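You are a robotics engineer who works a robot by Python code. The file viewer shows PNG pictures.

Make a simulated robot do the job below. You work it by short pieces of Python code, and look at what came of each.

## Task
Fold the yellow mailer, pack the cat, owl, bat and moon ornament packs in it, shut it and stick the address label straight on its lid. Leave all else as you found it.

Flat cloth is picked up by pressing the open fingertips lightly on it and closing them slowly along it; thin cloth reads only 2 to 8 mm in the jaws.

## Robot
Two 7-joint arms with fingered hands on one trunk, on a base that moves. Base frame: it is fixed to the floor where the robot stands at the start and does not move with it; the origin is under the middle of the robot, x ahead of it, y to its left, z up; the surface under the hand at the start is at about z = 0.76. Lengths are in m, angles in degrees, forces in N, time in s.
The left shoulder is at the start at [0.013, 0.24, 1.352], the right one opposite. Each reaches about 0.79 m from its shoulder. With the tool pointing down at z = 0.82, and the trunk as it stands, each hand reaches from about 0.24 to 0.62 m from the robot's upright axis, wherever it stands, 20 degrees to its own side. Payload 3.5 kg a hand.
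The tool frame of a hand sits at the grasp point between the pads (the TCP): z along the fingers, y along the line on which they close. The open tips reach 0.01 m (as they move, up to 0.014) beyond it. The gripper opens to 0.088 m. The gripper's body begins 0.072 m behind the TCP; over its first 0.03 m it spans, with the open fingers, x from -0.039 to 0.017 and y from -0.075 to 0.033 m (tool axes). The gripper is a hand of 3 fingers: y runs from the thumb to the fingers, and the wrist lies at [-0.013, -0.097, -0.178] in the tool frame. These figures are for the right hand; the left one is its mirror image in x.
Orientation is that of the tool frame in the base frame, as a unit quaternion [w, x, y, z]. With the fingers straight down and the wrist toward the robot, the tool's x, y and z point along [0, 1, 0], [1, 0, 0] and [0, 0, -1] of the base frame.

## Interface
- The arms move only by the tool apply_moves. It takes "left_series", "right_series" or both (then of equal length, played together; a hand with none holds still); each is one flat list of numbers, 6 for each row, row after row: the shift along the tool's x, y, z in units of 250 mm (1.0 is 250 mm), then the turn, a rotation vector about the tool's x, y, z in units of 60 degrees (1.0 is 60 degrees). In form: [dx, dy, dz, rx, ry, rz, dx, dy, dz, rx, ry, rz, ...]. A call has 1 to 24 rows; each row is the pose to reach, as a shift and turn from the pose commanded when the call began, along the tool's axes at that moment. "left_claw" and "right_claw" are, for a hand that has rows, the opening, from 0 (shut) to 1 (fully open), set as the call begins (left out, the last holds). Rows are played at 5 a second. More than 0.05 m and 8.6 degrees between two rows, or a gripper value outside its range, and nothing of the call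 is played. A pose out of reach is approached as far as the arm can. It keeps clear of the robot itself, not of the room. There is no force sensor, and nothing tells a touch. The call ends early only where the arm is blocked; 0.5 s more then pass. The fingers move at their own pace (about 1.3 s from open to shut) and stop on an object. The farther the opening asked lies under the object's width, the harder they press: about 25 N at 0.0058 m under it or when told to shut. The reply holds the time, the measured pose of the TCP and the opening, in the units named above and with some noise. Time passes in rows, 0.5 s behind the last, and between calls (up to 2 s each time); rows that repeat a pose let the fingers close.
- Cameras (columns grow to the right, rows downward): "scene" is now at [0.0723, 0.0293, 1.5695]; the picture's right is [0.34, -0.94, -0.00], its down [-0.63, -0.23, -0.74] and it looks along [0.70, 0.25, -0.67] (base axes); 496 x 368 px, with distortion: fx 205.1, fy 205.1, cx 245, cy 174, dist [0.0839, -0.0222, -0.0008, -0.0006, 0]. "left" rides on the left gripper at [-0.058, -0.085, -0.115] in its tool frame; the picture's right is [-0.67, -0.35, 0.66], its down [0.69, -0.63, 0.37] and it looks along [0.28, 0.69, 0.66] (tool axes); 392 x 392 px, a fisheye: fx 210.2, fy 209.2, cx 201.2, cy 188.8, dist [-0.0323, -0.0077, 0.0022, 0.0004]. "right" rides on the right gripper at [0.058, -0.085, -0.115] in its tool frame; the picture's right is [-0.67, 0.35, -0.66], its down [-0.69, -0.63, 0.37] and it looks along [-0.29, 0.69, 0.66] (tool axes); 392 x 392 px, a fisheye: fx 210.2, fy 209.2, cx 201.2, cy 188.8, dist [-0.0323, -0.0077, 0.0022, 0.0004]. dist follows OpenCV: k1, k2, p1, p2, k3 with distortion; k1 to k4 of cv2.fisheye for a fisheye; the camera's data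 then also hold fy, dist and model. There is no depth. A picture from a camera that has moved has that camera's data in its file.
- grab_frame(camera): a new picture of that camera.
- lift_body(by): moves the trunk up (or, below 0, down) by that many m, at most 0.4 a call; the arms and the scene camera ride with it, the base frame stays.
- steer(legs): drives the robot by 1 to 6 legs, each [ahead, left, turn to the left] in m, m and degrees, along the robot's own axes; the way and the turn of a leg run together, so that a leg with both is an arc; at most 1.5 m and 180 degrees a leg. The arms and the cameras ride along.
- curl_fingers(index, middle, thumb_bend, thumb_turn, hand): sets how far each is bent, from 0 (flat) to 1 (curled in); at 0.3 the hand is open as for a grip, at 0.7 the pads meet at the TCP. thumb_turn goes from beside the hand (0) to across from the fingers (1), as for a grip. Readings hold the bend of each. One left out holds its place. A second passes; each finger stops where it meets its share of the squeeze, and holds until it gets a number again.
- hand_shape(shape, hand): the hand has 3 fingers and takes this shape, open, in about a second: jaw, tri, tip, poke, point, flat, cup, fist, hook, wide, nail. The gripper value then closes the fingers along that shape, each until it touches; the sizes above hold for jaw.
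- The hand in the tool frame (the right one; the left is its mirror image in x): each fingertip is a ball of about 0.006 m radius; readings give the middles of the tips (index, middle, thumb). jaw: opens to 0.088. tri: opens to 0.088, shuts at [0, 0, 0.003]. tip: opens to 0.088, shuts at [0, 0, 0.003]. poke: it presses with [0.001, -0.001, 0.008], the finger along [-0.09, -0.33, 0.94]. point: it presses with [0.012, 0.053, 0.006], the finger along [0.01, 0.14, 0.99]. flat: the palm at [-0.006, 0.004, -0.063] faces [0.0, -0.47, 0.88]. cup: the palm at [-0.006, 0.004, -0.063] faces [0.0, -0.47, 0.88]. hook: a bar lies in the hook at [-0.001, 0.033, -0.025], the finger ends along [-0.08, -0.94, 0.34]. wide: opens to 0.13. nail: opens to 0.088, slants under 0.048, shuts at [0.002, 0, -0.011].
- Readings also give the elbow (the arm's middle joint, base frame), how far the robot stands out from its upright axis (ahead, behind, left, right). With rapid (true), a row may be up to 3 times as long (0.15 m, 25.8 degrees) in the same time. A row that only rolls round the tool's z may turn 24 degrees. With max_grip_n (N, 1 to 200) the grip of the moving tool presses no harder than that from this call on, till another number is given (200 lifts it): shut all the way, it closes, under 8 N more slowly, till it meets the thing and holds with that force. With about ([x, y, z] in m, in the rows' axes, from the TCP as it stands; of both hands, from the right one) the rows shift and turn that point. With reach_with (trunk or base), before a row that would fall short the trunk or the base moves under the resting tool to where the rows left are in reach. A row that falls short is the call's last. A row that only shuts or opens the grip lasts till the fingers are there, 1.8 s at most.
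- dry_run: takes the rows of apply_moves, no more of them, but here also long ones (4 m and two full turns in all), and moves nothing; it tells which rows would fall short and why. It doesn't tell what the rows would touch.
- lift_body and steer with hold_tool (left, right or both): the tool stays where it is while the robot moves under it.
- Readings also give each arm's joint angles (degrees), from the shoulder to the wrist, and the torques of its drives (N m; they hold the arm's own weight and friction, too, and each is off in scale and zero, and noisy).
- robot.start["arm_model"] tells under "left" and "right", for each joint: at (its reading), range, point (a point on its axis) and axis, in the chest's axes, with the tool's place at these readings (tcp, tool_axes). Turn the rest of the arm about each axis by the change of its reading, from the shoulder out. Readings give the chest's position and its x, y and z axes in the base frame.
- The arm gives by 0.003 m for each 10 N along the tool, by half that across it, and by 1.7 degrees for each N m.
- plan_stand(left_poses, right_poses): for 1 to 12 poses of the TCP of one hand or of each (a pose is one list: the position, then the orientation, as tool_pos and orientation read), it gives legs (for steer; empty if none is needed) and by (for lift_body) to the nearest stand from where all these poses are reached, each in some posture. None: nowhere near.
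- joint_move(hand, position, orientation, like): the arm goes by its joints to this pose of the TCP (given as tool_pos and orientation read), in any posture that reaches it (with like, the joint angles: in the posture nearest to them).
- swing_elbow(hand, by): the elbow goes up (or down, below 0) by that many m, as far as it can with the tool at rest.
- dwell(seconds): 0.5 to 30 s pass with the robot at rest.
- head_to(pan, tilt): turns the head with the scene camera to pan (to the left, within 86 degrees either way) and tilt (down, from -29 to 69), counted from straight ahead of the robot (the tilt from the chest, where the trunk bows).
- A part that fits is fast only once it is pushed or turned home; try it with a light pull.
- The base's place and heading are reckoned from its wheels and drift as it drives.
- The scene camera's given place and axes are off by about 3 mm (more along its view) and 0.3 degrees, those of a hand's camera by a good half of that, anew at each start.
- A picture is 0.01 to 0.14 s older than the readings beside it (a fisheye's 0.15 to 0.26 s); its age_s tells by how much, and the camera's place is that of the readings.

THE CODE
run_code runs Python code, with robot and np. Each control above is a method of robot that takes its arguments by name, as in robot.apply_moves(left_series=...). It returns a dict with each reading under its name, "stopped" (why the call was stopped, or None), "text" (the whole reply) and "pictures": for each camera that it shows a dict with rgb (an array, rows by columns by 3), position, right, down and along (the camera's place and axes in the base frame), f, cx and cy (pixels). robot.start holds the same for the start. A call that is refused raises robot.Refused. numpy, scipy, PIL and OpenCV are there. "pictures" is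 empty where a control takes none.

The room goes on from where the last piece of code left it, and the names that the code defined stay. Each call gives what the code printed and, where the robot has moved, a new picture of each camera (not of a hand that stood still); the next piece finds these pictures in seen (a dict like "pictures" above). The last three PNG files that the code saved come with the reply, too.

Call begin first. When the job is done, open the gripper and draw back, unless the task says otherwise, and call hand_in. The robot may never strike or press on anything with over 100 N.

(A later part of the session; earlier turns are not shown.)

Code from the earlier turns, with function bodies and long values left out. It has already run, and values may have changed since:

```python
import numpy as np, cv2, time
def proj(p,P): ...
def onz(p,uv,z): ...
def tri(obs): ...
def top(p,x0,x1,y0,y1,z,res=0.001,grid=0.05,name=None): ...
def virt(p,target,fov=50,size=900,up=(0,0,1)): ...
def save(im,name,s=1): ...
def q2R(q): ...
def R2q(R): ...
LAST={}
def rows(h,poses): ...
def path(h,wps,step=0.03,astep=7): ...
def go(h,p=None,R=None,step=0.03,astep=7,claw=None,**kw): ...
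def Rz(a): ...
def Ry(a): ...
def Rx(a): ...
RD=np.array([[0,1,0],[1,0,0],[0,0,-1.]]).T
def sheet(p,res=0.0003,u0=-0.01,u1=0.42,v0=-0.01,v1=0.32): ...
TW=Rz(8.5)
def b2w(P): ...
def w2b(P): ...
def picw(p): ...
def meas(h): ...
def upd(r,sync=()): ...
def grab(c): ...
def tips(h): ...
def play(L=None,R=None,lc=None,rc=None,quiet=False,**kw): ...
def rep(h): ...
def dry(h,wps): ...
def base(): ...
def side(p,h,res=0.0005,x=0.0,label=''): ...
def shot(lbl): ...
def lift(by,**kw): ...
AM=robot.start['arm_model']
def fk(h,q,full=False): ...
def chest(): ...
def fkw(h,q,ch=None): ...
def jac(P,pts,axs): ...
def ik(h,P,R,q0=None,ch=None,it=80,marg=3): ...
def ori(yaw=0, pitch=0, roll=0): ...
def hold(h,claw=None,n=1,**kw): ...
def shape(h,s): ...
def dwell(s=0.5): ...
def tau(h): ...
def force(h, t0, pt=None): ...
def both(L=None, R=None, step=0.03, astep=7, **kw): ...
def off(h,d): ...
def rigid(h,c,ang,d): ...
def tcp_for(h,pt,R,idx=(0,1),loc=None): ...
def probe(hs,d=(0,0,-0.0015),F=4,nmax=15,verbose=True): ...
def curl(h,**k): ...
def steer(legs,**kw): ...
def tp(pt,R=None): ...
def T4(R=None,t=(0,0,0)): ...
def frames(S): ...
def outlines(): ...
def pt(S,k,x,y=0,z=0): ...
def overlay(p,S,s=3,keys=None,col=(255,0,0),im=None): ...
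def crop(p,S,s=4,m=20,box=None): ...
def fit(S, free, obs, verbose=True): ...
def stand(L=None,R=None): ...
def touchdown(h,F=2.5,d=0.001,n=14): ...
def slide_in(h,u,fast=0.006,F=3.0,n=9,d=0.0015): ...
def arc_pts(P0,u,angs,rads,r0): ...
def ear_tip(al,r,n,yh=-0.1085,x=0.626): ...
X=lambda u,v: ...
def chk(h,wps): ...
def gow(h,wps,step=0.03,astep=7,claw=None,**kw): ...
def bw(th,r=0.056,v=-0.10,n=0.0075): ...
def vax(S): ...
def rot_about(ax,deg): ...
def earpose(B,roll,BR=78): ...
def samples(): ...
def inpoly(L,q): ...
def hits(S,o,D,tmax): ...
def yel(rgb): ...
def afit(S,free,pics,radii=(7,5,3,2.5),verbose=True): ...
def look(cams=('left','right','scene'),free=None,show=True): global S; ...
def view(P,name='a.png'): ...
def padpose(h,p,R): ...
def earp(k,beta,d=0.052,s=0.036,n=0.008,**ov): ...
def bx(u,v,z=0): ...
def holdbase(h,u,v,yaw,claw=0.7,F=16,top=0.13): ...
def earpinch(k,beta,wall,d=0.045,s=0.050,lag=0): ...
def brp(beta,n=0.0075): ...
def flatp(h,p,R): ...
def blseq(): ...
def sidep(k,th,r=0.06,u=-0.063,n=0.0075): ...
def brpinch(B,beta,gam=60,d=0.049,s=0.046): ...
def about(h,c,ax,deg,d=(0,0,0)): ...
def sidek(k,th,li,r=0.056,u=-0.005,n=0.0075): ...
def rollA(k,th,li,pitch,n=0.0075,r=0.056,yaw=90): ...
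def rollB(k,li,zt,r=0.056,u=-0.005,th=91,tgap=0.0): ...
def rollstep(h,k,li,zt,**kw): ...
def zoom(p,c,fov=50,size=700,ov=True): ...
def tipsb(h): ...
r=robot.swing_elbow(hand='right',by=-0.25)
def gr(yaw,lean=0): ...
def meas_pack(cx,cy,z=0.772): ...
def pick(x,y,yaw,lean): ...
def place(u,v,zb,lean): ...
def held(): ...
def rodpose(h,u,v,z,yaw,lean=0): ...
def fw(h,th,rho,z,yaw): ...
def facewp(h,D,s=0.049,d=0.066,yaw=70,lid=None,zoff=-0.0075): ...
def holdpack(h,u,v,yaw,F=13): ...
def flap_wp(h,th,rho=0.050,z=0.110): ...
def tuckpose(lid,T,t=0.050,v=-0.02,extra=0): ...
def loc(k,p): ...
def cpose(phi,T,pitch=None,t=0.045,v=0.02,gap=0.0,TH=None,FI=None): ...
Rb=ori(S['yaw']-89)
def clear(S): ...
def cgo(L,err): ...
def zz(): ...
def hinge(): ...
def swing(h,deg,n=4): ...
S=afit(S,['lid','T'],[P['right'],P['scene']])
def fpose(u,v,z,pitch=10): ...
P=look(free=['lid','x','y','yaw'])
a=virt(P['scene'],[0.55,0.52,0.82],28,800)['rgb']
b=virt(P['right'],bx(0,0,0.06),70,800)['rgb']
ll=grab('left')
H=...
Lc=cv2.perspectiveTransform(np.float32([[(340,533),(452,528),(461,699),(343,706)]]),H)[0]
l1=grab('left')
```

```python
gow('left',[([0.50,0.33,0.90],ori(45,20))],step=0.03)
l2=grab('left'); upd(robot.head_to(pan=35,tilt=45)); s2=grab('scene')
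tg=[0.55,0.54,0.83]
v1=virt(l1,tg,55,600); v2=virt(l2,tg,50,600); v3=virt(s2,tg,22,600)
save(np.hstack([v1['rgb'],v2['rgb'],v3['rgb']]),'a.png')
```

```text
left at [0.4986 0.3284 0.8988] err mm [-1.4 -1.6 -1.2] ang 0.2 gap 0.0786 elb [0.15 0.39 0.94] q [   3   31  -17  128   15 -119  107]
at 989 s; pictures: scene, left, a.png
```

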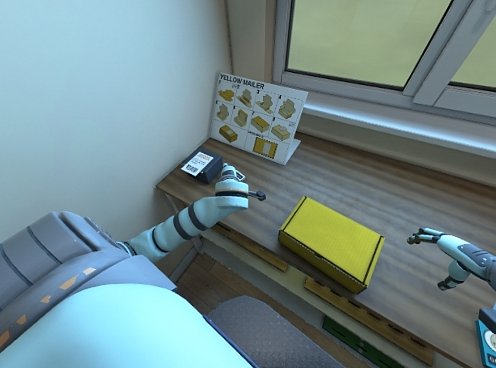

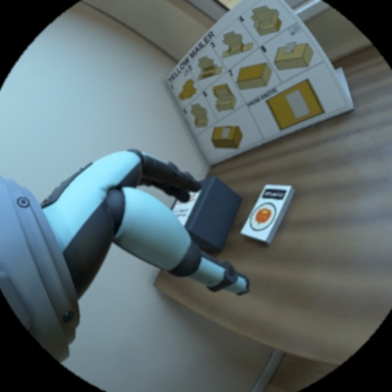

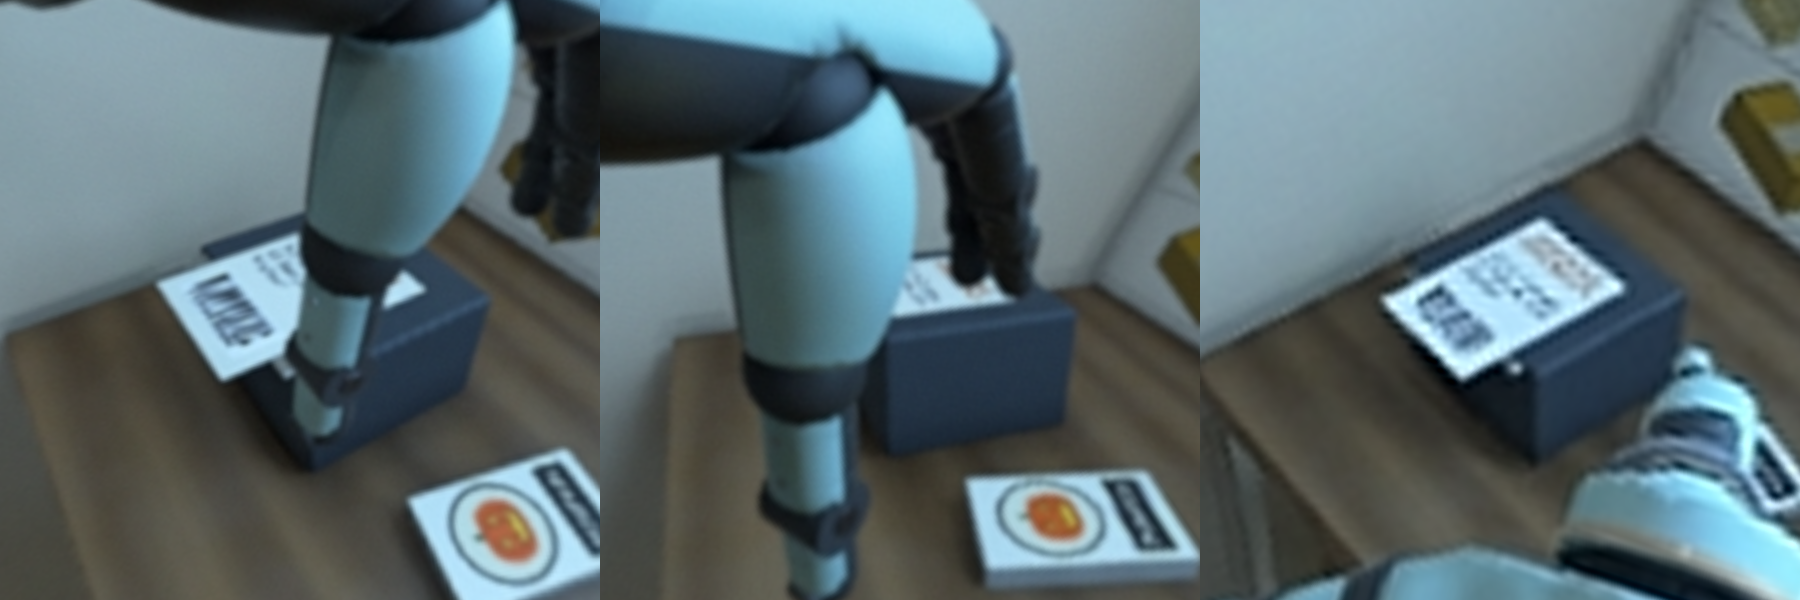

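```python
NL=tri([(v1,(157,285)),(v3,(181,300))]); NR=tri([(v1,(224,381)),(v3,(263,381))]); FRt=tri([(v1,(426,290)),(v3,(426,287))])
print('NL',NL,'\nNR',NR,'\nFR',FRt,'\nFL',onz(v3,(341,217),FRt[0][2]))
print('disp bottom near right',tri([(v1,(312,470)),(v2,(291,455)),(v3,(336,465))]))
print('disp top far right',tri([(v1,(490,296)),(v2,(475,310)),(v3,(488,290))]))
print('disp top near right',tri([(v2,(287,338)),(v3,(335,370))]))
print('disp top near left',tri([(v1,(203,248)),(v3,(210,262))]))
print('table corner',onz(v1,(8,338),0.76),onz(v2,(75,340),0.76))
```

```text
NL (array([0.482 , 0.5535, 0.8591]), [0.0006, 0.0006]) 
NR (array([0.484 , 0.4846, 0.8572]), [0.0029, 0.0029]) 
FR (array([0.6238, 0.5213, 0.8154]), [0.0028, 0.0028]) 
FL [0.6224 0.5956 0.8154]
disp bottom near right (array([0.5275, 0.4825, 0.7639]), [0.0044, 0.0012, 0.0043])
disp top far right (array([0.6325, 0.4837, 0.8363]), [0.0039, 0.001, 0.0045])
disp top near right (array([0.5268, 0.4798, 0.8375]), [0.001, 0.001])
disp top near left (array([0.5114, 0.5691, 0.8589]), [0.0006, 0.0006])
table corner [0.4073 0.6733 0.76  ] [0.4105 0.6714 0.76  ]
at 989 s; pictures: none, as the robot has not moved
```

```python
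gow('left',[([0.50,0.36,0.93],ori(10,30))],step=0.03)
b,hd=base()
steer([[0.012-b[0],0.075-b[1],-hd]],hold_tool='both')
upd(robot.head_to(pan=15,tilt=48))
P=look(free=['x','y','yaw'],show=False)
WA=[([0.44,0.46,0.90],ori(0,55)),([0.42,0.53,0.87],ori(0,70))]
print(dry('left',WA))
q=None
for p,R in WA+[(np.array([0.505,0.53,0.84]),ori(0,70))]:
    q,e,a,pts=ik('left',np.array(p),R,q); print(p,np.round(q).astype(int),round(e,4),'elb',pts[3].round(2),'wr',pts[5].round(2))
rep('left')
```

```text
left at [0.4987 0.3607 0.9301] err mm [-1.3  0.7  0.1] ang 0.3 gap 0.0786 elb [0.11 0.52 1.1 ] q [-13  69 -14 133   4 -63 100]
base (array([0.0181, 0.0787]), -0.09999999999999964) None L [0.499  0.3598 0.9304] R [ 0.4998 -0.1707  0.9484]
{'x': 0.521, 'y': 0.0055, 'yaw': -5.6} n [0, 284, 256] med px 0.73
every row is in reach
[0.44, 0.46, 0.9] [-19  49 -11 112 -83 -28 140] 0.0001 elb [-0.03  0.54  1.02] wr [0.24 0.47 0.92]
[0.42, 0.53, 0.87] [-17  63 -27  96 -81 -66 169] 0.0336 elb [-0.    0.58  1.07] wr [0.2  0.54 0.86]
[0.505 0.53  0.84 ] [ -2  56 -31  79 -84 -59 169] 0.0595 elb [0.05 0.56 1.02] wr [0.27 0.55 0.83]
left at [0.4993 0.3596 0.9298] err mm [ 0.4 -0.2 -0.6] ang 0.0 gap 0.0786 elb [0.12 0.54 1.02] q [ 12  52 -29 126  10 -78  91]
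at 994 s; pictures: scene, left
```

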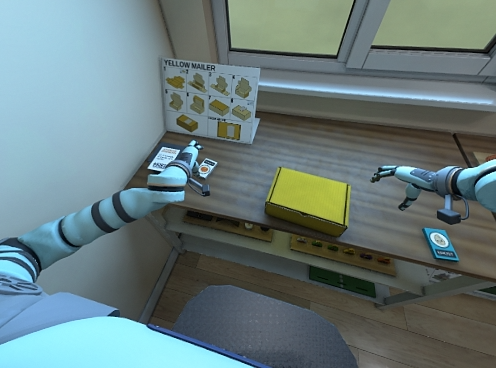

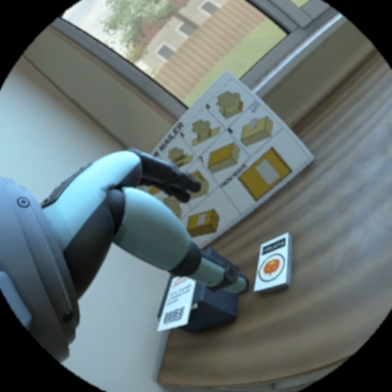

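```python
l3=grab('left'); s3=grab('scene')
rng=np.random.default_rng(0)
def sols(h,p,R,n=40,ch=None):
    rg=np.array(AM[h]['range']); out=[]
    for i in range(n):
        q0=np.r_[rng.uniform(-20,50),rng.uniform(0,70),rng.uniform(-70,30),rng.uniform(50,120),rng.uniform(-150,150),rng.uniform(-120,120),rng.uniform(-150,150)]
        q,e,a,pts=ik(h,np.array(p),R,q0,ch,it=120)
        if e<1e-3 and a<0.5: out.append((q,pts[3]))
    return sorted(out,key=lambda s:(np.sign(s[0][5]),s[1][1]))
for nm,p,R in (('pick',[0.505,0.53,0.84],ori(0,70)),('place',[0.48,-0.01,0.865],ori(-5.6,74))):
    print(nm)
    for q,e in sols('left',p,R,24): print(np.round(q).astype(int),e.round(2))
```

```text
pick
[  17    0   61   68  129  -72 -100] [0.14 0.34 0.92]
[  16    0   59   68  131  -71 -101] [0.13 0.34 0.91]
[   8    8   40   67  148  -58 -112] [0.1  0.37 0.91]
[   6   11   32   67  157  -54 -118] [0.08 0.39 0.91]
[   0   34   -4   67 -143  -51 -153] [0.06 0.48 0.95]
[   1   36   -8   67 -138  -52 -156] [0.06 0.49 0.96]
[   1   37   -9   67 -136  -52 -157] [0.07 0.49 0.96]
[   1   40  -14   67 -127  -55 -160] [0.07 0.5  0.97]
[  24   61  -75   68  -62  -90 -163] [0.15 0.56 1.05]
[  7   9  37  67 -59  57  35] [0.09 0.38 0.91]
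[  7   9  37  67 -59  57  35] [0.09 0.38 0.91]
[  7   9  37  67 -59  57  35] [0.09 0.38 0.91]
[  7   9  36  67 -58  56  35] [0.09 0.38 0.91]
[  2  18  20  67 -31  50  24] [0.07 0.42 0.92]
[  2  21  16  67 -25  49  21] [0.07 0.43 0.93]
[  1  22  14  67 -21  49  18] [0.07 0.44 0.93]
[ 0 29  3 67 -2 49  7] [0.06 0.46 0.94]
[  3  45 -24  67  34  60 -16] [0.08 0.52 0.98]
[  9  53 -42  68  49  70 -26] [0.1  0.54 1.01]
[ 12  56 -49  68  53  74 -29] [0.11 0.55 1.02]
[ 16  58 -58  68  58  80 -32] [0.13 0.56 1.03]
[ 24  61 -75  68  65  90 -36] [0.15 0.56 1.05]
place
[  12  -13  -42   61 -117  -65  145] [0.11 0.23 0.92]
[  13  -13  -43   61 -115  -66  144] [0.11 0.23 0.92]
[  13  -13  -43   61 -115  -66  144] [0.11 0.23 0.92]
[  13  -13  -44   61 -114  -66  144] [0.11 0.23 0.92]
[  14  -11  -46   61 -110  -68  143] [0.12 0.23 0.92]
[  15  -11  -47   61 -108  -69  143] [0.12 0.24 0.92]
[  15  -11  -47   61 -108  -69  143] [0.12 0.24 0.92]
[  17   -9  -51   61 -101  -72  142] [0.13 0.24 0.92]
[ 20  -7 -56  61 -93 -75 141] [0.14 0.25 0.92]
[ 20  -7 -56  61 -93 -76 141] [0.14 0.25 0.92]
[ 22  -6 -58  61 -89 -78 141] [0.15 0.25 0.93]
[ 28  -3 -68  61 -74 -86 142] [0.18 0.26 0.93]
[  7 -20 -31  60  10  59 -60] [0.09 0.2  0.93]
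[  7 -20 -31  60  11  59 -60] [0.09 0.2  0.93]
[  8 -19 -32  60  13  60 -62] [0.09 0.2  0.93]
[  8 -19 -33  60  15  60 -63] [0.09 0.2  0.93]
[ 15 -11 -47  61  34  68 -74] [0.12 0.23 0.92]
[ 16 -10 -49  61  37  70 -76] [0.13 0.24 0.92]
[ 21  -6 -57  61  46  76 -82] [0.15 0.25 0.92]
[ 24  -5 -62  61  50  81 -84] [0.16 0.26 0.93]
at 994 s; pictures: none, as the robot has not moved
```

```python
gow('left',[([0.49,0.32,1.0],ori(0,35))],step=0.03)
pg=np.array([0.44,0.36,0.98]); Rg=ori(0,72)
q1,e,a,pts=ik('left',pg,Rg,[0,20,0,90,0,30,0]); print(np.round(q1),e,pts[3])
q0=np.array(LAST['left_joint angles'])
for s in np.linspace(0,1,7):
    p,R,pts,_=fkw('left',q0+(q1-q0)*s); print(p.round(3),'elb',pts[3].round(2),'wr',pts[5].round(2),'cam',(p+R@[-0.058,-0.085,-0.115]).round(2))
```

```text
left at [0.4875 0.3219 1.0005] err mm [-2.5  1.9  0.5] ang 0.3 gap 0.0786 elb [0.13 0.56 1.04] q [ 16  57 -28 136  16 -76  87]
[-19.   9.   1. 122.   5.  11.   1.] 1.8599931799395346e-06 [-0.0456  0.3645  0.924 ]
[0.488 0.32  1.001] elb [0.13 0.56 1.04] wr [0.31 0.33 1.09] cam [0.35 0.26 1.05]
[0.485 0.29  0.987] elb [0.11 0.54 1.01] wr [0.31 0.33 1.07] cam [0.34 0.25 1.03]
[0.482 0.272 0.982] elb [0.08 0.51 0.97] wr [0.3  0.34 1.05] cam [0.33 0.25 1.02]
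[0.479 0.271 0.983] elb [0.05 0.48 0.95] wr [0.3  0.35 1.03] cam [0.33 0.26 1.  ]
[0.474 0.286 0.986] elb [0.02 0.44 0.93] wr [0.28 0.35 1.  ] cam [0.32 0.27 0.98]
[0.463 0.317 0.985] elb [-0.01  0.4   0.92] wr [0.27 0.36 0.97] cam [0.31 0.28 0.96]
[0.44 0.36 0.98] elb [-0.05  0.36  0.92] wr [0.24 0.37 0.94] cam [0.3  0.3  0.93]
at 995 s; pictures: scene, left
```

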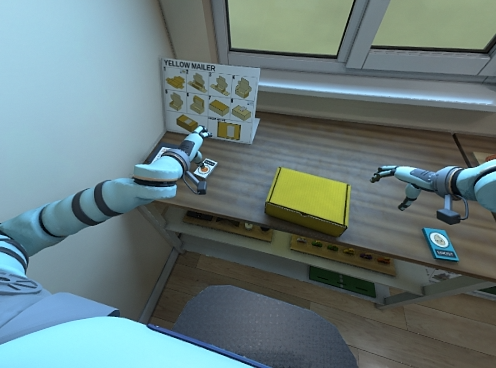

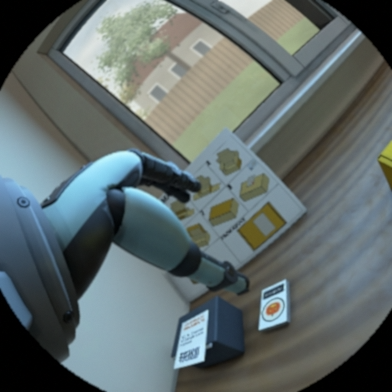

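```python
l4=grab('left')
pg=np.array([0.45,0.38,0.93]); q1,e,a,pts=ik('left',pg,Rg,[0,15,0,90,0,30,0]); print(np.round(q1),pts[3])
r=robot.joint_move(hand='left',position=[float(v) for v in w2b(pg)],orientation=R2q(TW@Rg),like=[float(v) for v in q1])
upd(r,['left']); print(r['stopped']); rep('left')
gow('left',[([0.42,0.50,0.90],ori(0,70))],step=0.025,claw=0.6)
l5=grab('left')
v3=virt(s3,tg,22,600); v4=virt(l3,tg,45,600); v5=virt(l4,tg,40,600); v6=virt(l5,tg,55,600)
save(np.vstack([np.hstack([v3['rgb'],v4['rgb']]),np.hstack([v5['rgb'],v6['rgb']])]),'a.png')
```

```text
[-17.  12.   1. 110.   2.  22.  -0.] [-0.0344  0.3772  0.9229]
Traceback (most recent call last):
  File "code156", line 3, in <module>
    r=robot.joint_move(hand='left',position=[float(v) for v in w2b(pg)],orientation=R2q(TW@Rg),like=[float(v) for v in q1])
Refused: it found no way there; nothing moved
at 995 s; pictures: scene
```

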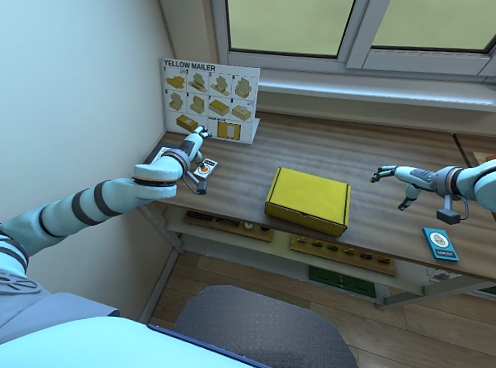

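```python
ok=False
for pg,pc,seed in (([0.46,0.36,0.99],72,[0,30,-10,100,10,20,0]),([0.52,0.36,1.0],75,[0,30,-10,100,10,25,0]),([0.58,0.34,1.0],70,[10,30,-10,90,10,25,0])):
    pg=np.array(pg); Rg=ori(0,pc); q1,e,a,pts=ik('left',pg,Rg,seed); print(np.round(q1),pts[3].round(2))
    try:
        r=robot.joint_move(hand='left',position=[float(v) for v in w2b(pg)],orientation=R2q(TW@Rg),like=[float(v) for v in q1])
        upd(r,['left']); print(r['stopped']); rep('left'); ok=True; break
    except robot.Refused as ex: print('refused',ex)
```

```text
[-15.  10.   1. 122.  13.   7.  -5.] [-0.02  0.37  0.92]
refused it found no way there; nothing moved
[ -3.  10.   2. 112.  13.   9.  -7.] [0.04 0.37 0.91]
refused it found no way there; nothing moved
[  8.   6.   4. 105.  14.  -1.  -7.] [0.1  0.35 0.91]
None
left at [0.5796 0.3395 1.0001] err mm [0. 0. 0.] ang 0.0 gap 0.0786 elb [0.14 0.52 0.99] q [ 17  45 -32 106  94  49 -82]
at 998 s; pictures: scene, left
```

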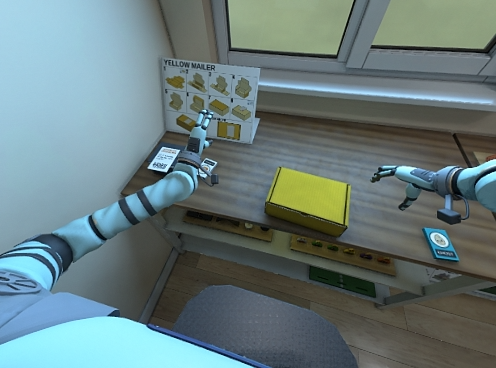

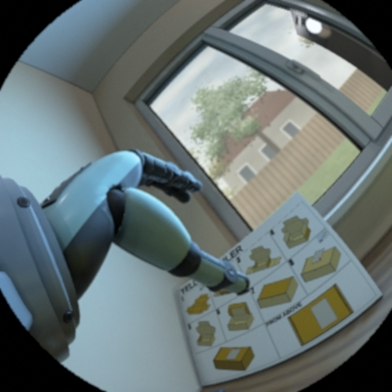

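```python
upd(robot.swing_elbow(hand='left',by=-0.06)); rep('left')
gow('left',[([0.48,0.40,0.93],ori(0,70))],step=0.025,claw=0.6)
gow('left',[([0.43,0.49,0.90],ori(0,70))],step=0.025)
l5=grab('left')
v3=virt(s3,tg,22,600); v4=virt(l3,tg,45,600); v5=virt(l4,tg,40,600); v6=virt(l5,tg,55,600)
save(np.vstack([np.hstack([v3['rgb'],v4['rgb']]),np.hstack([v5['rgb'],v6['rgb']])]),'a.png')
```

```text
left at [0.5795 0.3387 1.0002] err mm [-0.1 -0.8  0.1] ang 0.2 gap 0.0786 elb [0.11 0.45 0.94] q [  9  27 -14 106  94  26 -85]
left at [0.4806 0.3981 0.9316] err mm [ 0.6 -1.9  1.6] ang 0.1 gap 0.0537 elb [0.01 0.5  0.97] q [ -9  39 -18 108  62  40 -52]
left at [0.4303 0.4911 0.8988] err mm [ 0.3  1.1 -1.2] ang 0.3 gap 0.0537 elb [-0.01  0.55  1.02] q [-16  51 -18  99  49  54 -34]
at 1002 s; pictures: scene, left, a.png
```

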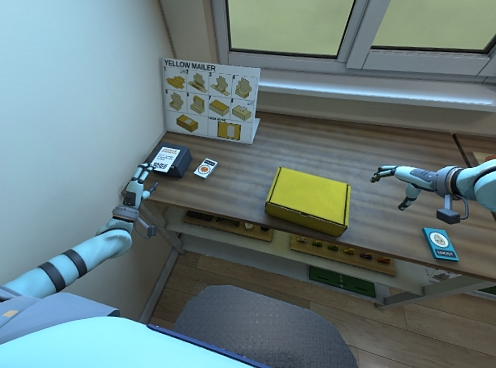

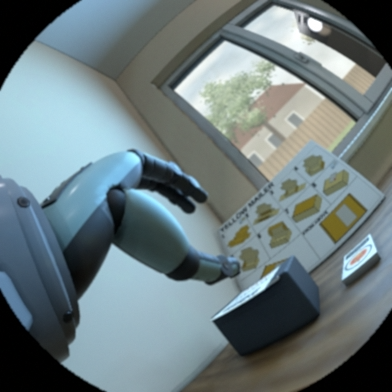

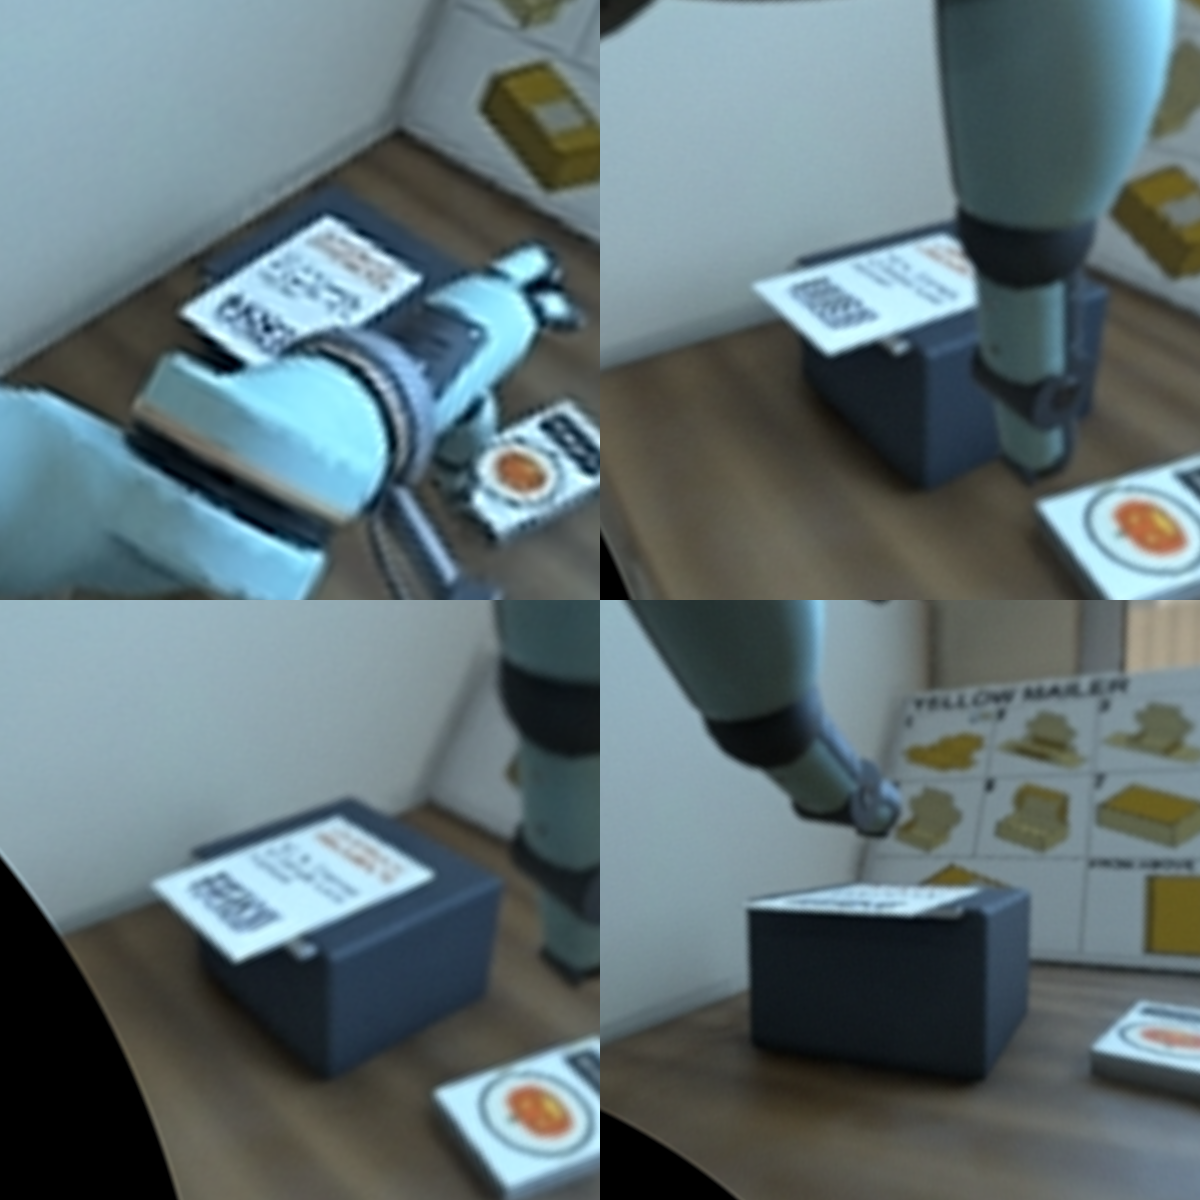

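```python
NL=tri([(v3,(179,315)),(v4,(152,286)),(v5,(151,283)),(v6,(147,309))])
NR=tri([(v4,(227,355)),(v5,(235,362)),(v6,(315,314))])
FRt=tri([(v3,(425,277)),(v5,(435,274)),(v6,(380,288))])
FL=tri([(v3,(326,214)),(v4,(343,235)),(v5,(338,215)),(v6,(252,286))])
for n,x in (('NL',NL),('NR',NR),('FR',FRt),('FL',FL)): print(n,x)
print('disp near right bottom',tri([(v4,(322,488)),(v5,(327,480)),(v6,(385,478))]))
print('disp near right top',tri([(v4,(325,348)),(v5,(330,353)),(v6,(388,312))]))
print('bar right end',tri([(v4,(298,350)),(v5,(303,352)),(v6,(360,312))]))
zl=(NL[0][2]+NR[0][2])/2
a=top(l4,0.46,0.66,0.46,0.64,zl,0.0003,grid=0.02); b=top(grab('scene'),0.46,0.66,0.46,0.64,zl,0.0003,grid=0.02)
save(np.hstack([a,b]),'a.png')
```

```text
NL (array([0.4935, 0.5838, 0.8325]), [0.0072, 0.0022, 0.0051, 0.0041])
NR (array([0.4956, 0.5119, 0.8316]), [0.0004, 0.0013, 0.001])
FR (array([0.615, 0.513, 0.831]), [0.0069, 0.0036, 0.0041])
FL (array([0.614 , 0.5926, 0.8309]), [0.0089, 0.0014, 0.0048, 0.0062])
disp near right bottom (array([0.5321, 0.4931, 0.756 ]), [0.0008, 0.0011, 0.0017])
disp near right top (array([0.5333, 0.4939, 0.8303]), [0.0012, 0.0017, 0.0027])
bar right end (array([0.5249, 0.5028, 0.8294]), [0.0008, 0.0015, 0.001])
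at 1002 s; pictures: a.png
```

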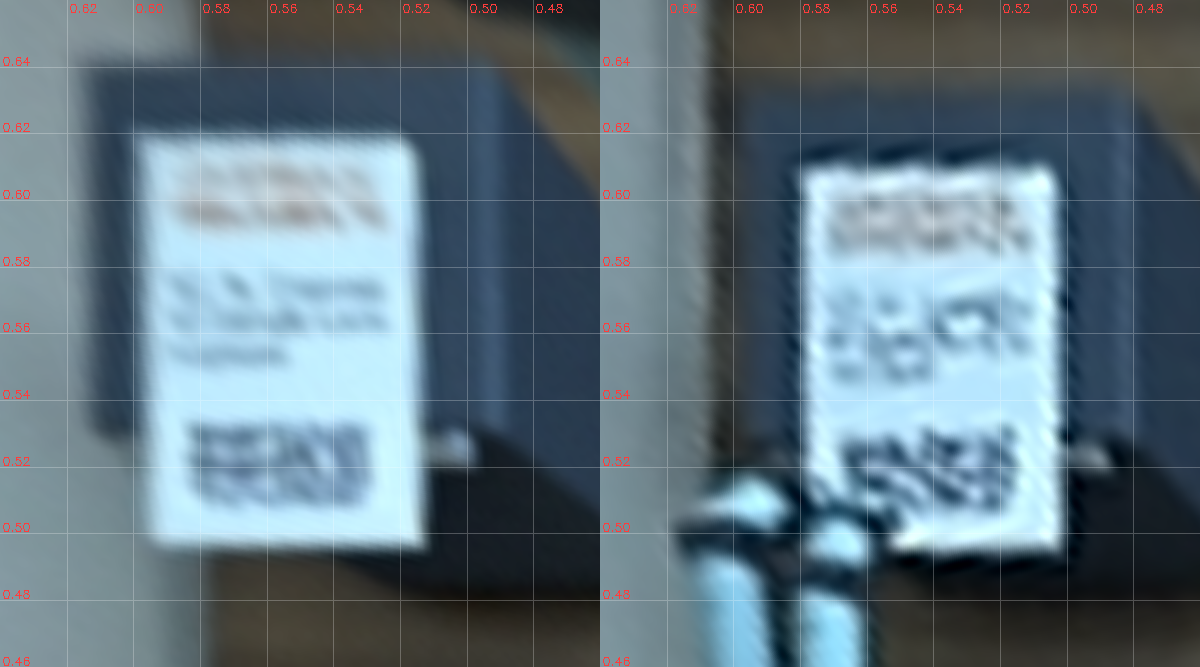

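```python
RL=ori(1,67)
upd(robot.swing_elbow(hand='left',by=-0.05)); rep('left')
gow('left',[([0.45,0.548,0.86],RL),([0.472,0.548,0.836],RL)],step=0.015,claw=0.42)
l6=grab('left'); s6=grab('scene')
v7=virt(l6,[0.505,0.548,0.832],55,800); v8=virt(s6,[0.505,0.548,0.832],16,800)
im=v7['rgb'].copy()
for q in ([0.495,0.512,0.832],[0.495,0.589,0.832],[0.615,0.514,0.832],[0.615,0.591,0.832]):
    cv2.circle(im,tuple(np.round(proj(v7,np.array(q))).astype(int).tolist()),4,(255,0,0),1)
for q in tips('left'): cv2.circle(im,tuple(np.round(proj(v7,q)).astype(int).tolist()),4,(0,255,0),1)
save(np.hstack([im,v8['rgb']]),'a.png'); print(tips('left'))
```

```text
left at [0.4306 0.4908 0.8989] err mm [ 0.6  0.8 -1.1] ang 0.2 gap 0.0537 elb [-0.04  0.49  0.98] q [-19  36  -2  99  28  39 -14]
left at [0.471  0.5478 0.8356] err mm [-1.  -0.2 -0.4] ang 0.2 gap 0.0361 elb [0.03 0.51 0.97] q [-6 40 -9 73 23 50 -6]
[[0.4825 0.5429 0.8566]
 [0.4824 0.5564 0.8569]
 [0.4642 0.5479 0.8114]]
at 1005 s; pictures: scene, left, a.png
```

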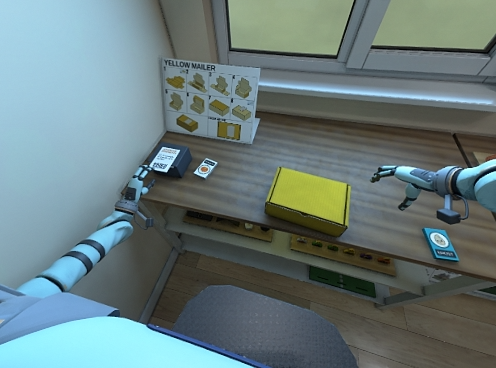

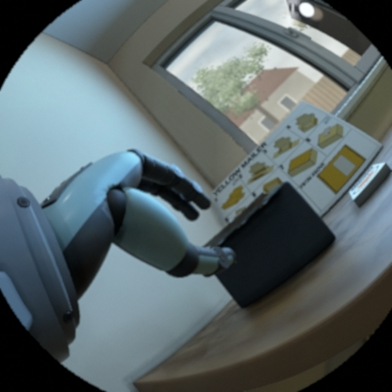

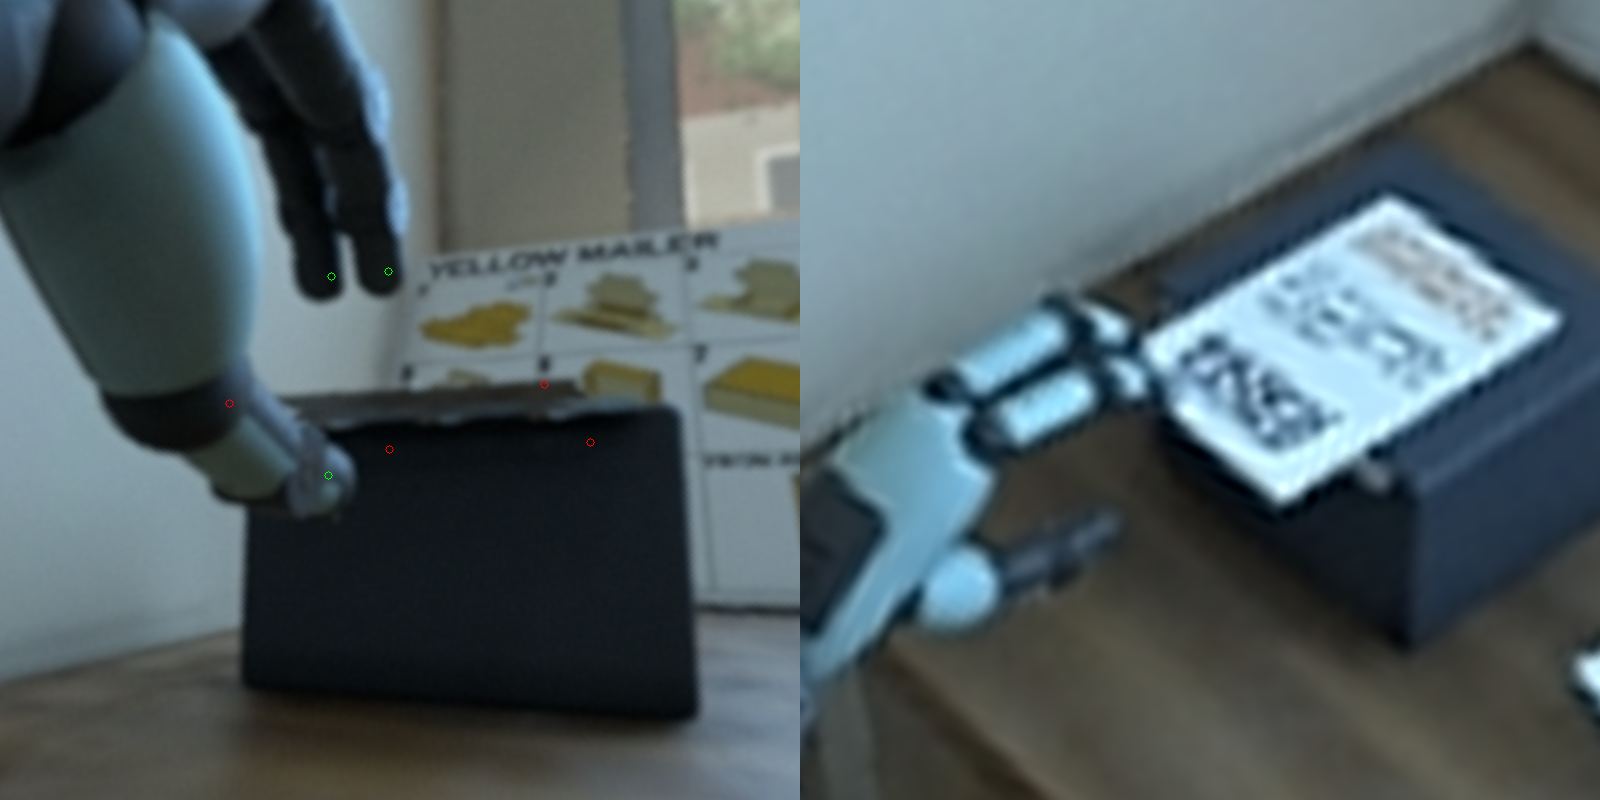

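```python
NR=tri([(v7,(572,379)),(v8,(478,503)),(v6,(315,314))]); print(NR)
print(onz(v8,(340,342),NR[0][2]),onz(v8,(478,503),NR[0][2]),onz(v8,(590,194),NR[0][2]),onz(v8,(762,320),NR[0][2]))
gow('left',[([0.495,0.545,0.838],RL)],step=0.008,claw=0.25)
gow('left',[([0.5055,0.545,0.835],RL)],step=0.005)
l7=grab('left'); s7=grab('scene')
save(np.hstack([virt(l7,[0.505,0.548,0.832],55,800)['rgb'],virt(s7,[0.505,0.548,0.832],16,800)['rgb']]),'a.png'); print(tips('left'))
```

```text
(array([0.4947, 0.5066, 0.8314]), [0.0014, 0.0034, 0.0038])
[0.5076 0.5787 0.8314] [0.4956 0.503  0.8314] [0.6101 0.5804 0.8314] [0.61   0.5048 0.8314]
left at [0.4922 0.5458 0.8381] err mm [-2.8  0.8  0.1] ang 0.3 gap 0.0212 elb [0.05 0.51 0.97] q [ -2  40 -10  71  23  49  -6]
left at [0.5036 0.5444 0.835 ] err mm [-1.9 -0.6  0. ] ang 0.2 gap 0.0234 elb [0.06 0.51 0.97] q [  0  39 -11  68  22  49  -5]
[[0.5133 0.5399 0.8495]
 [0.5129 0.5533 0.8486]
 [0.4985 0.5444 0.8184]]
at 1007 s; pictures: scene, left, a.png
```

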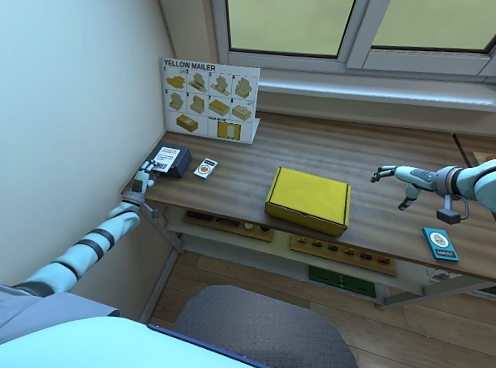

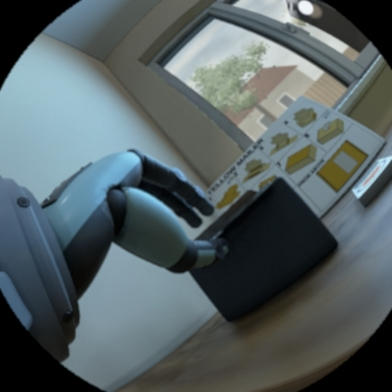

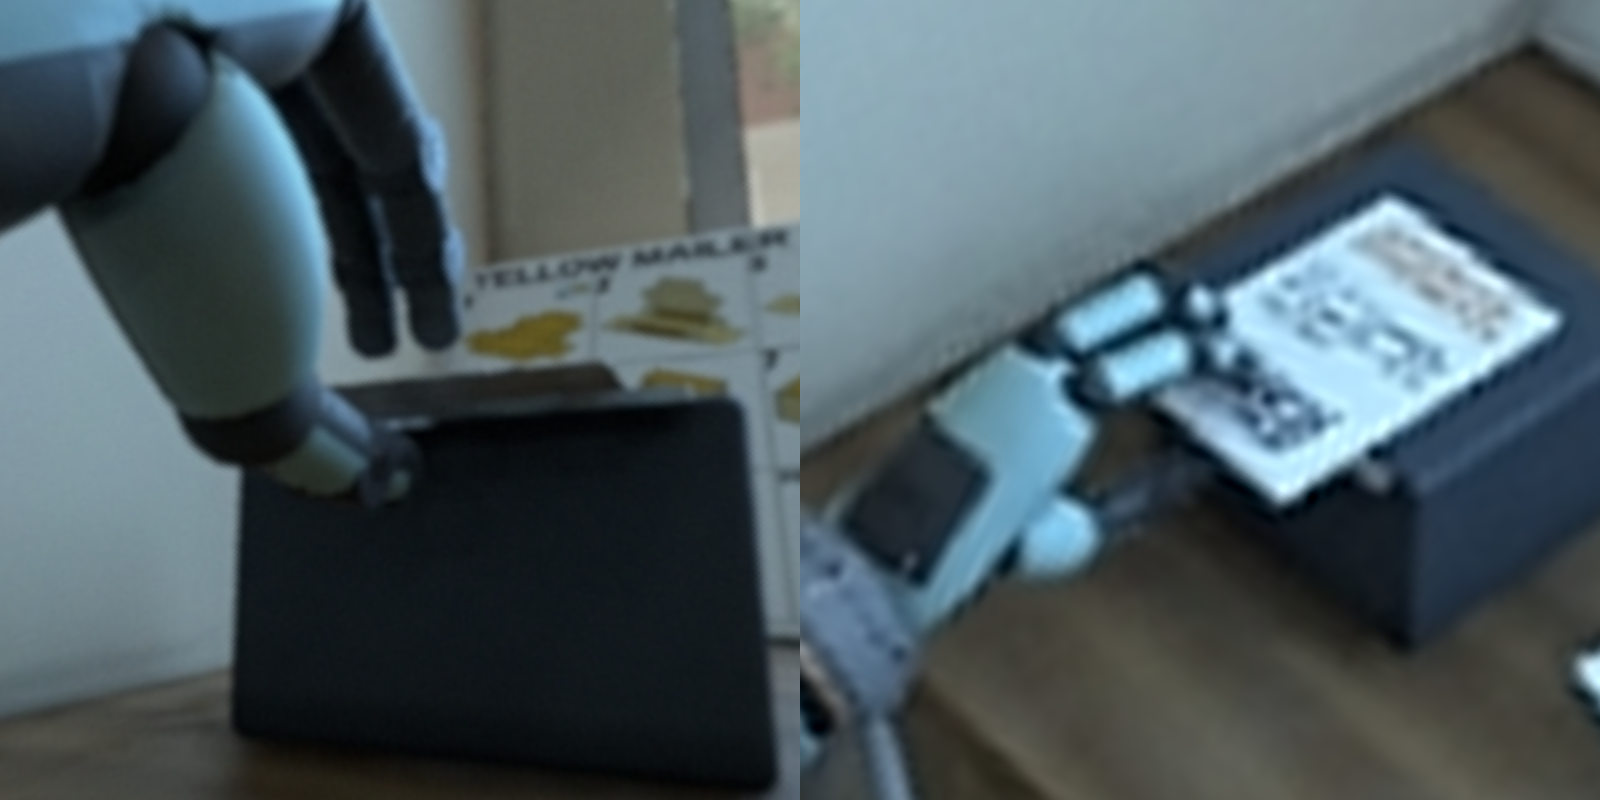

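```python
RL=ori(1,70)
gow('left',[([0.508,0.545,0.834],RL)],step=0.003,astep=2)
hold('left',0.12,n=3); hold('left',0.0,n=3,max_grip_n=14); rep('left')
def lv(t,f1=60,f2=18):
    l=grab('left'); s=grab('scene')
    save(np.hstack([virt(l,t,f1,800)['rgb'],virt(s,t,f2,800)['rgb']]),'a.png'); print(tips('left')); return l,s
l8,s8=lv([0.52,0.548,0.832])
```

```text
left at [0.506  0.5445 0.8337] err mm [-2.  -0.5 -0.3] ang 0.4 gap 0.0234 elb [0.07 0.5  0.97] q [  2  38 -12  64  20  55  -6]
left at [0.5079 0.5437 0.833 ] err mm [-0.1 -1.3 -1. ] ang 0.4 gap 0.0016 elb [0.07 0.5  0.97] q [  2  38 -12  64  20  55  -6]
[[0.5129 0.5399 0.8386]
 [0.5129 0.5522 0.8381]
 [0.5075 0.5429 0.8303]]
at 1011 s; pictures: scene, left, a.png
```

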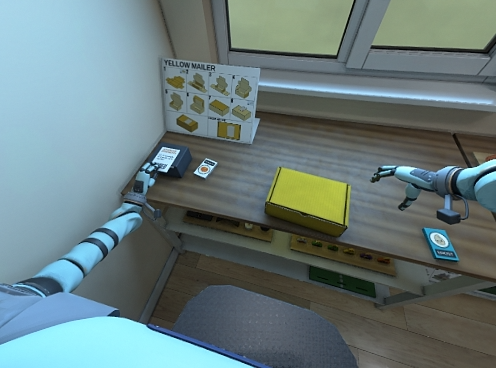

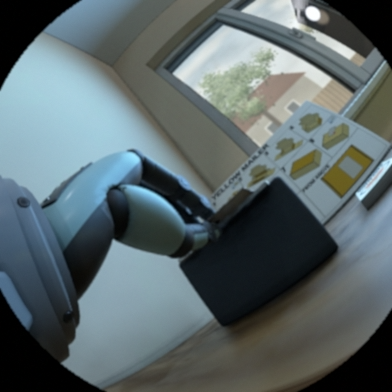

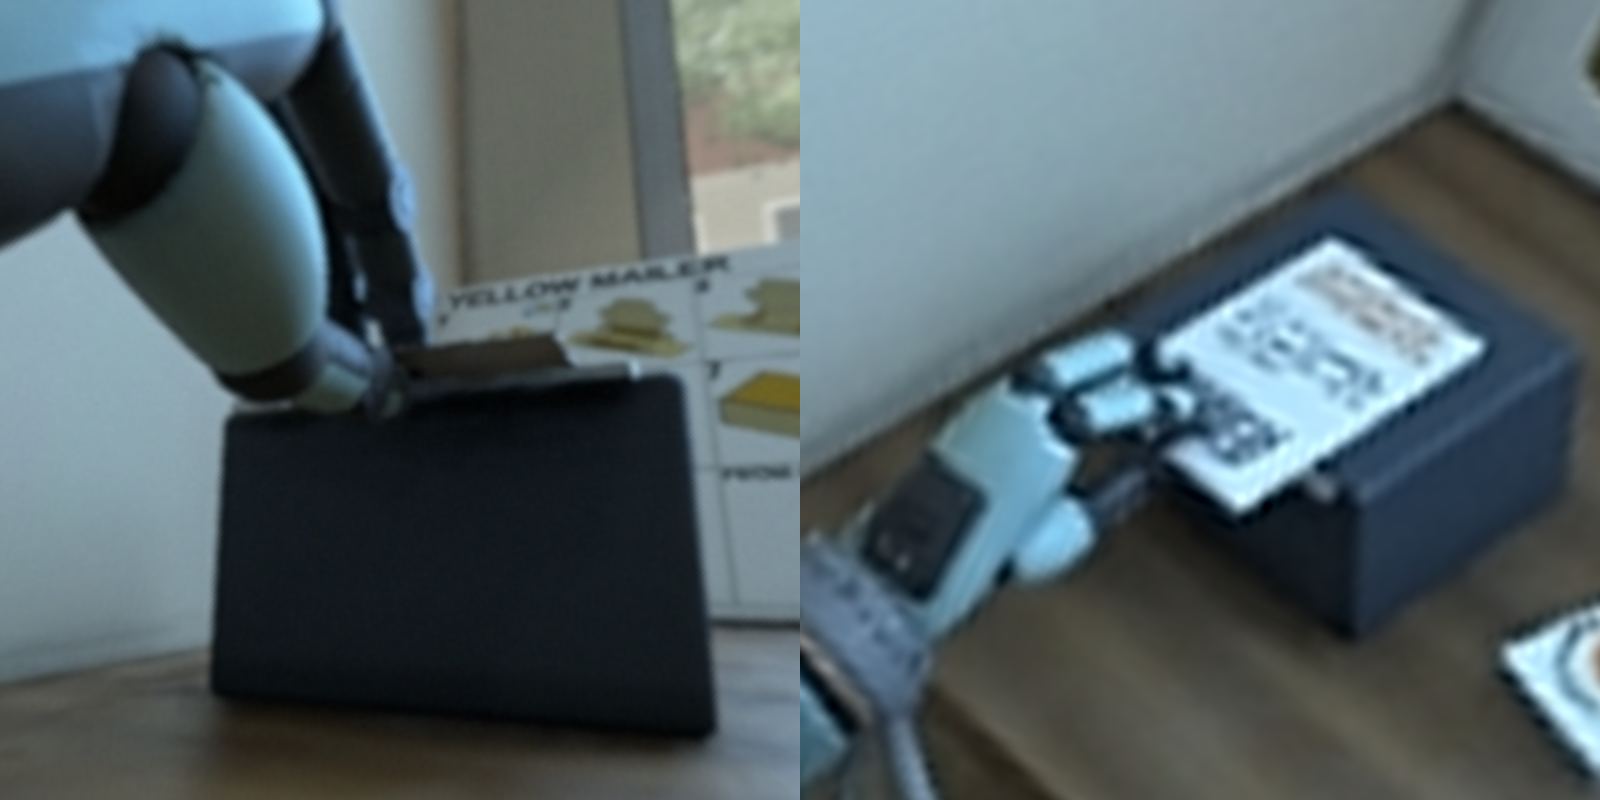

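```python
t0=tau('left')
for i in range(4):
    go('left',off('left',(-0.001,0,0.005)),step=0.003,quiet=True); print(force('left',t0).round(1),LAST['left_finger_gap'])
l9,s9=lv([0.54,0.548,0.842])
```

```text
[1.8 0.2 2.1] 0.0015
[0.9 0.3 2.4] 0.0015
[1.9 1.  2.2] 0.0012
[0.7 0.3 2.6] 0.0012
[[0.5091 0.5402 0.8583]
 [0.5094 0.554  0.8581]
 [0.5039 0.5442 0.8511]]
at 1014 s; pictures: scene, left, a.png
```

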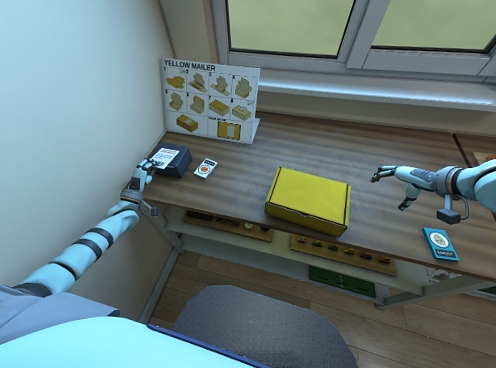

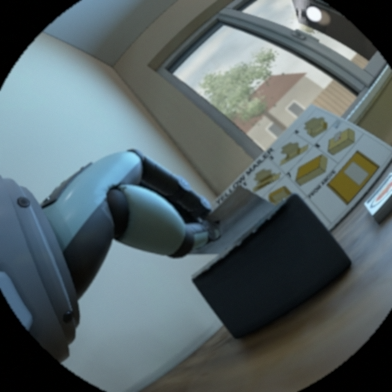

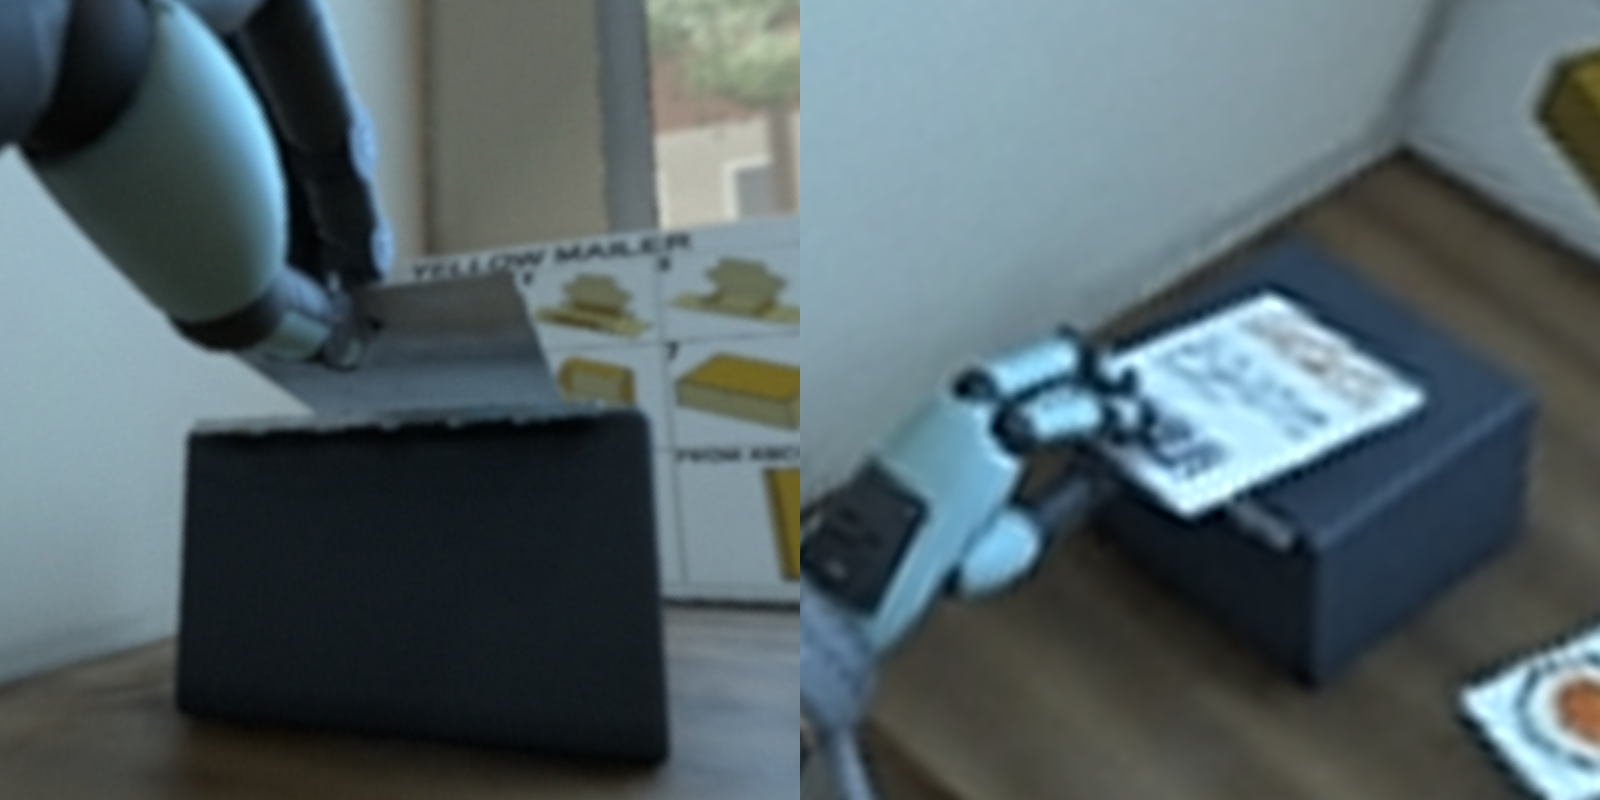

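```python
t0=tau('left')
for i in range(4):
    go('left',off('left',(-0.002,0,0.01)),step=0.003,quiet=True); print(force('left',t0).round(1),LAST['left_finger_gap'])
l9,s9=lv([0.55,0.548,0.865],70,20)
```

```text
[0.3 0.3 0.2] 0.0012
[-0.1  0.1  0.5] 0.0012
[0.4 0.4 0.3] 0.0012
[-0.1  0.3  0.4] 0.0012
[[0.4988 0.5408 0.899 ]
 [0.499  0.5546 0.8988]
 [0.495  0.5446 0.892 ]]
at 1018 s; pictures: scene, left, a.png
```

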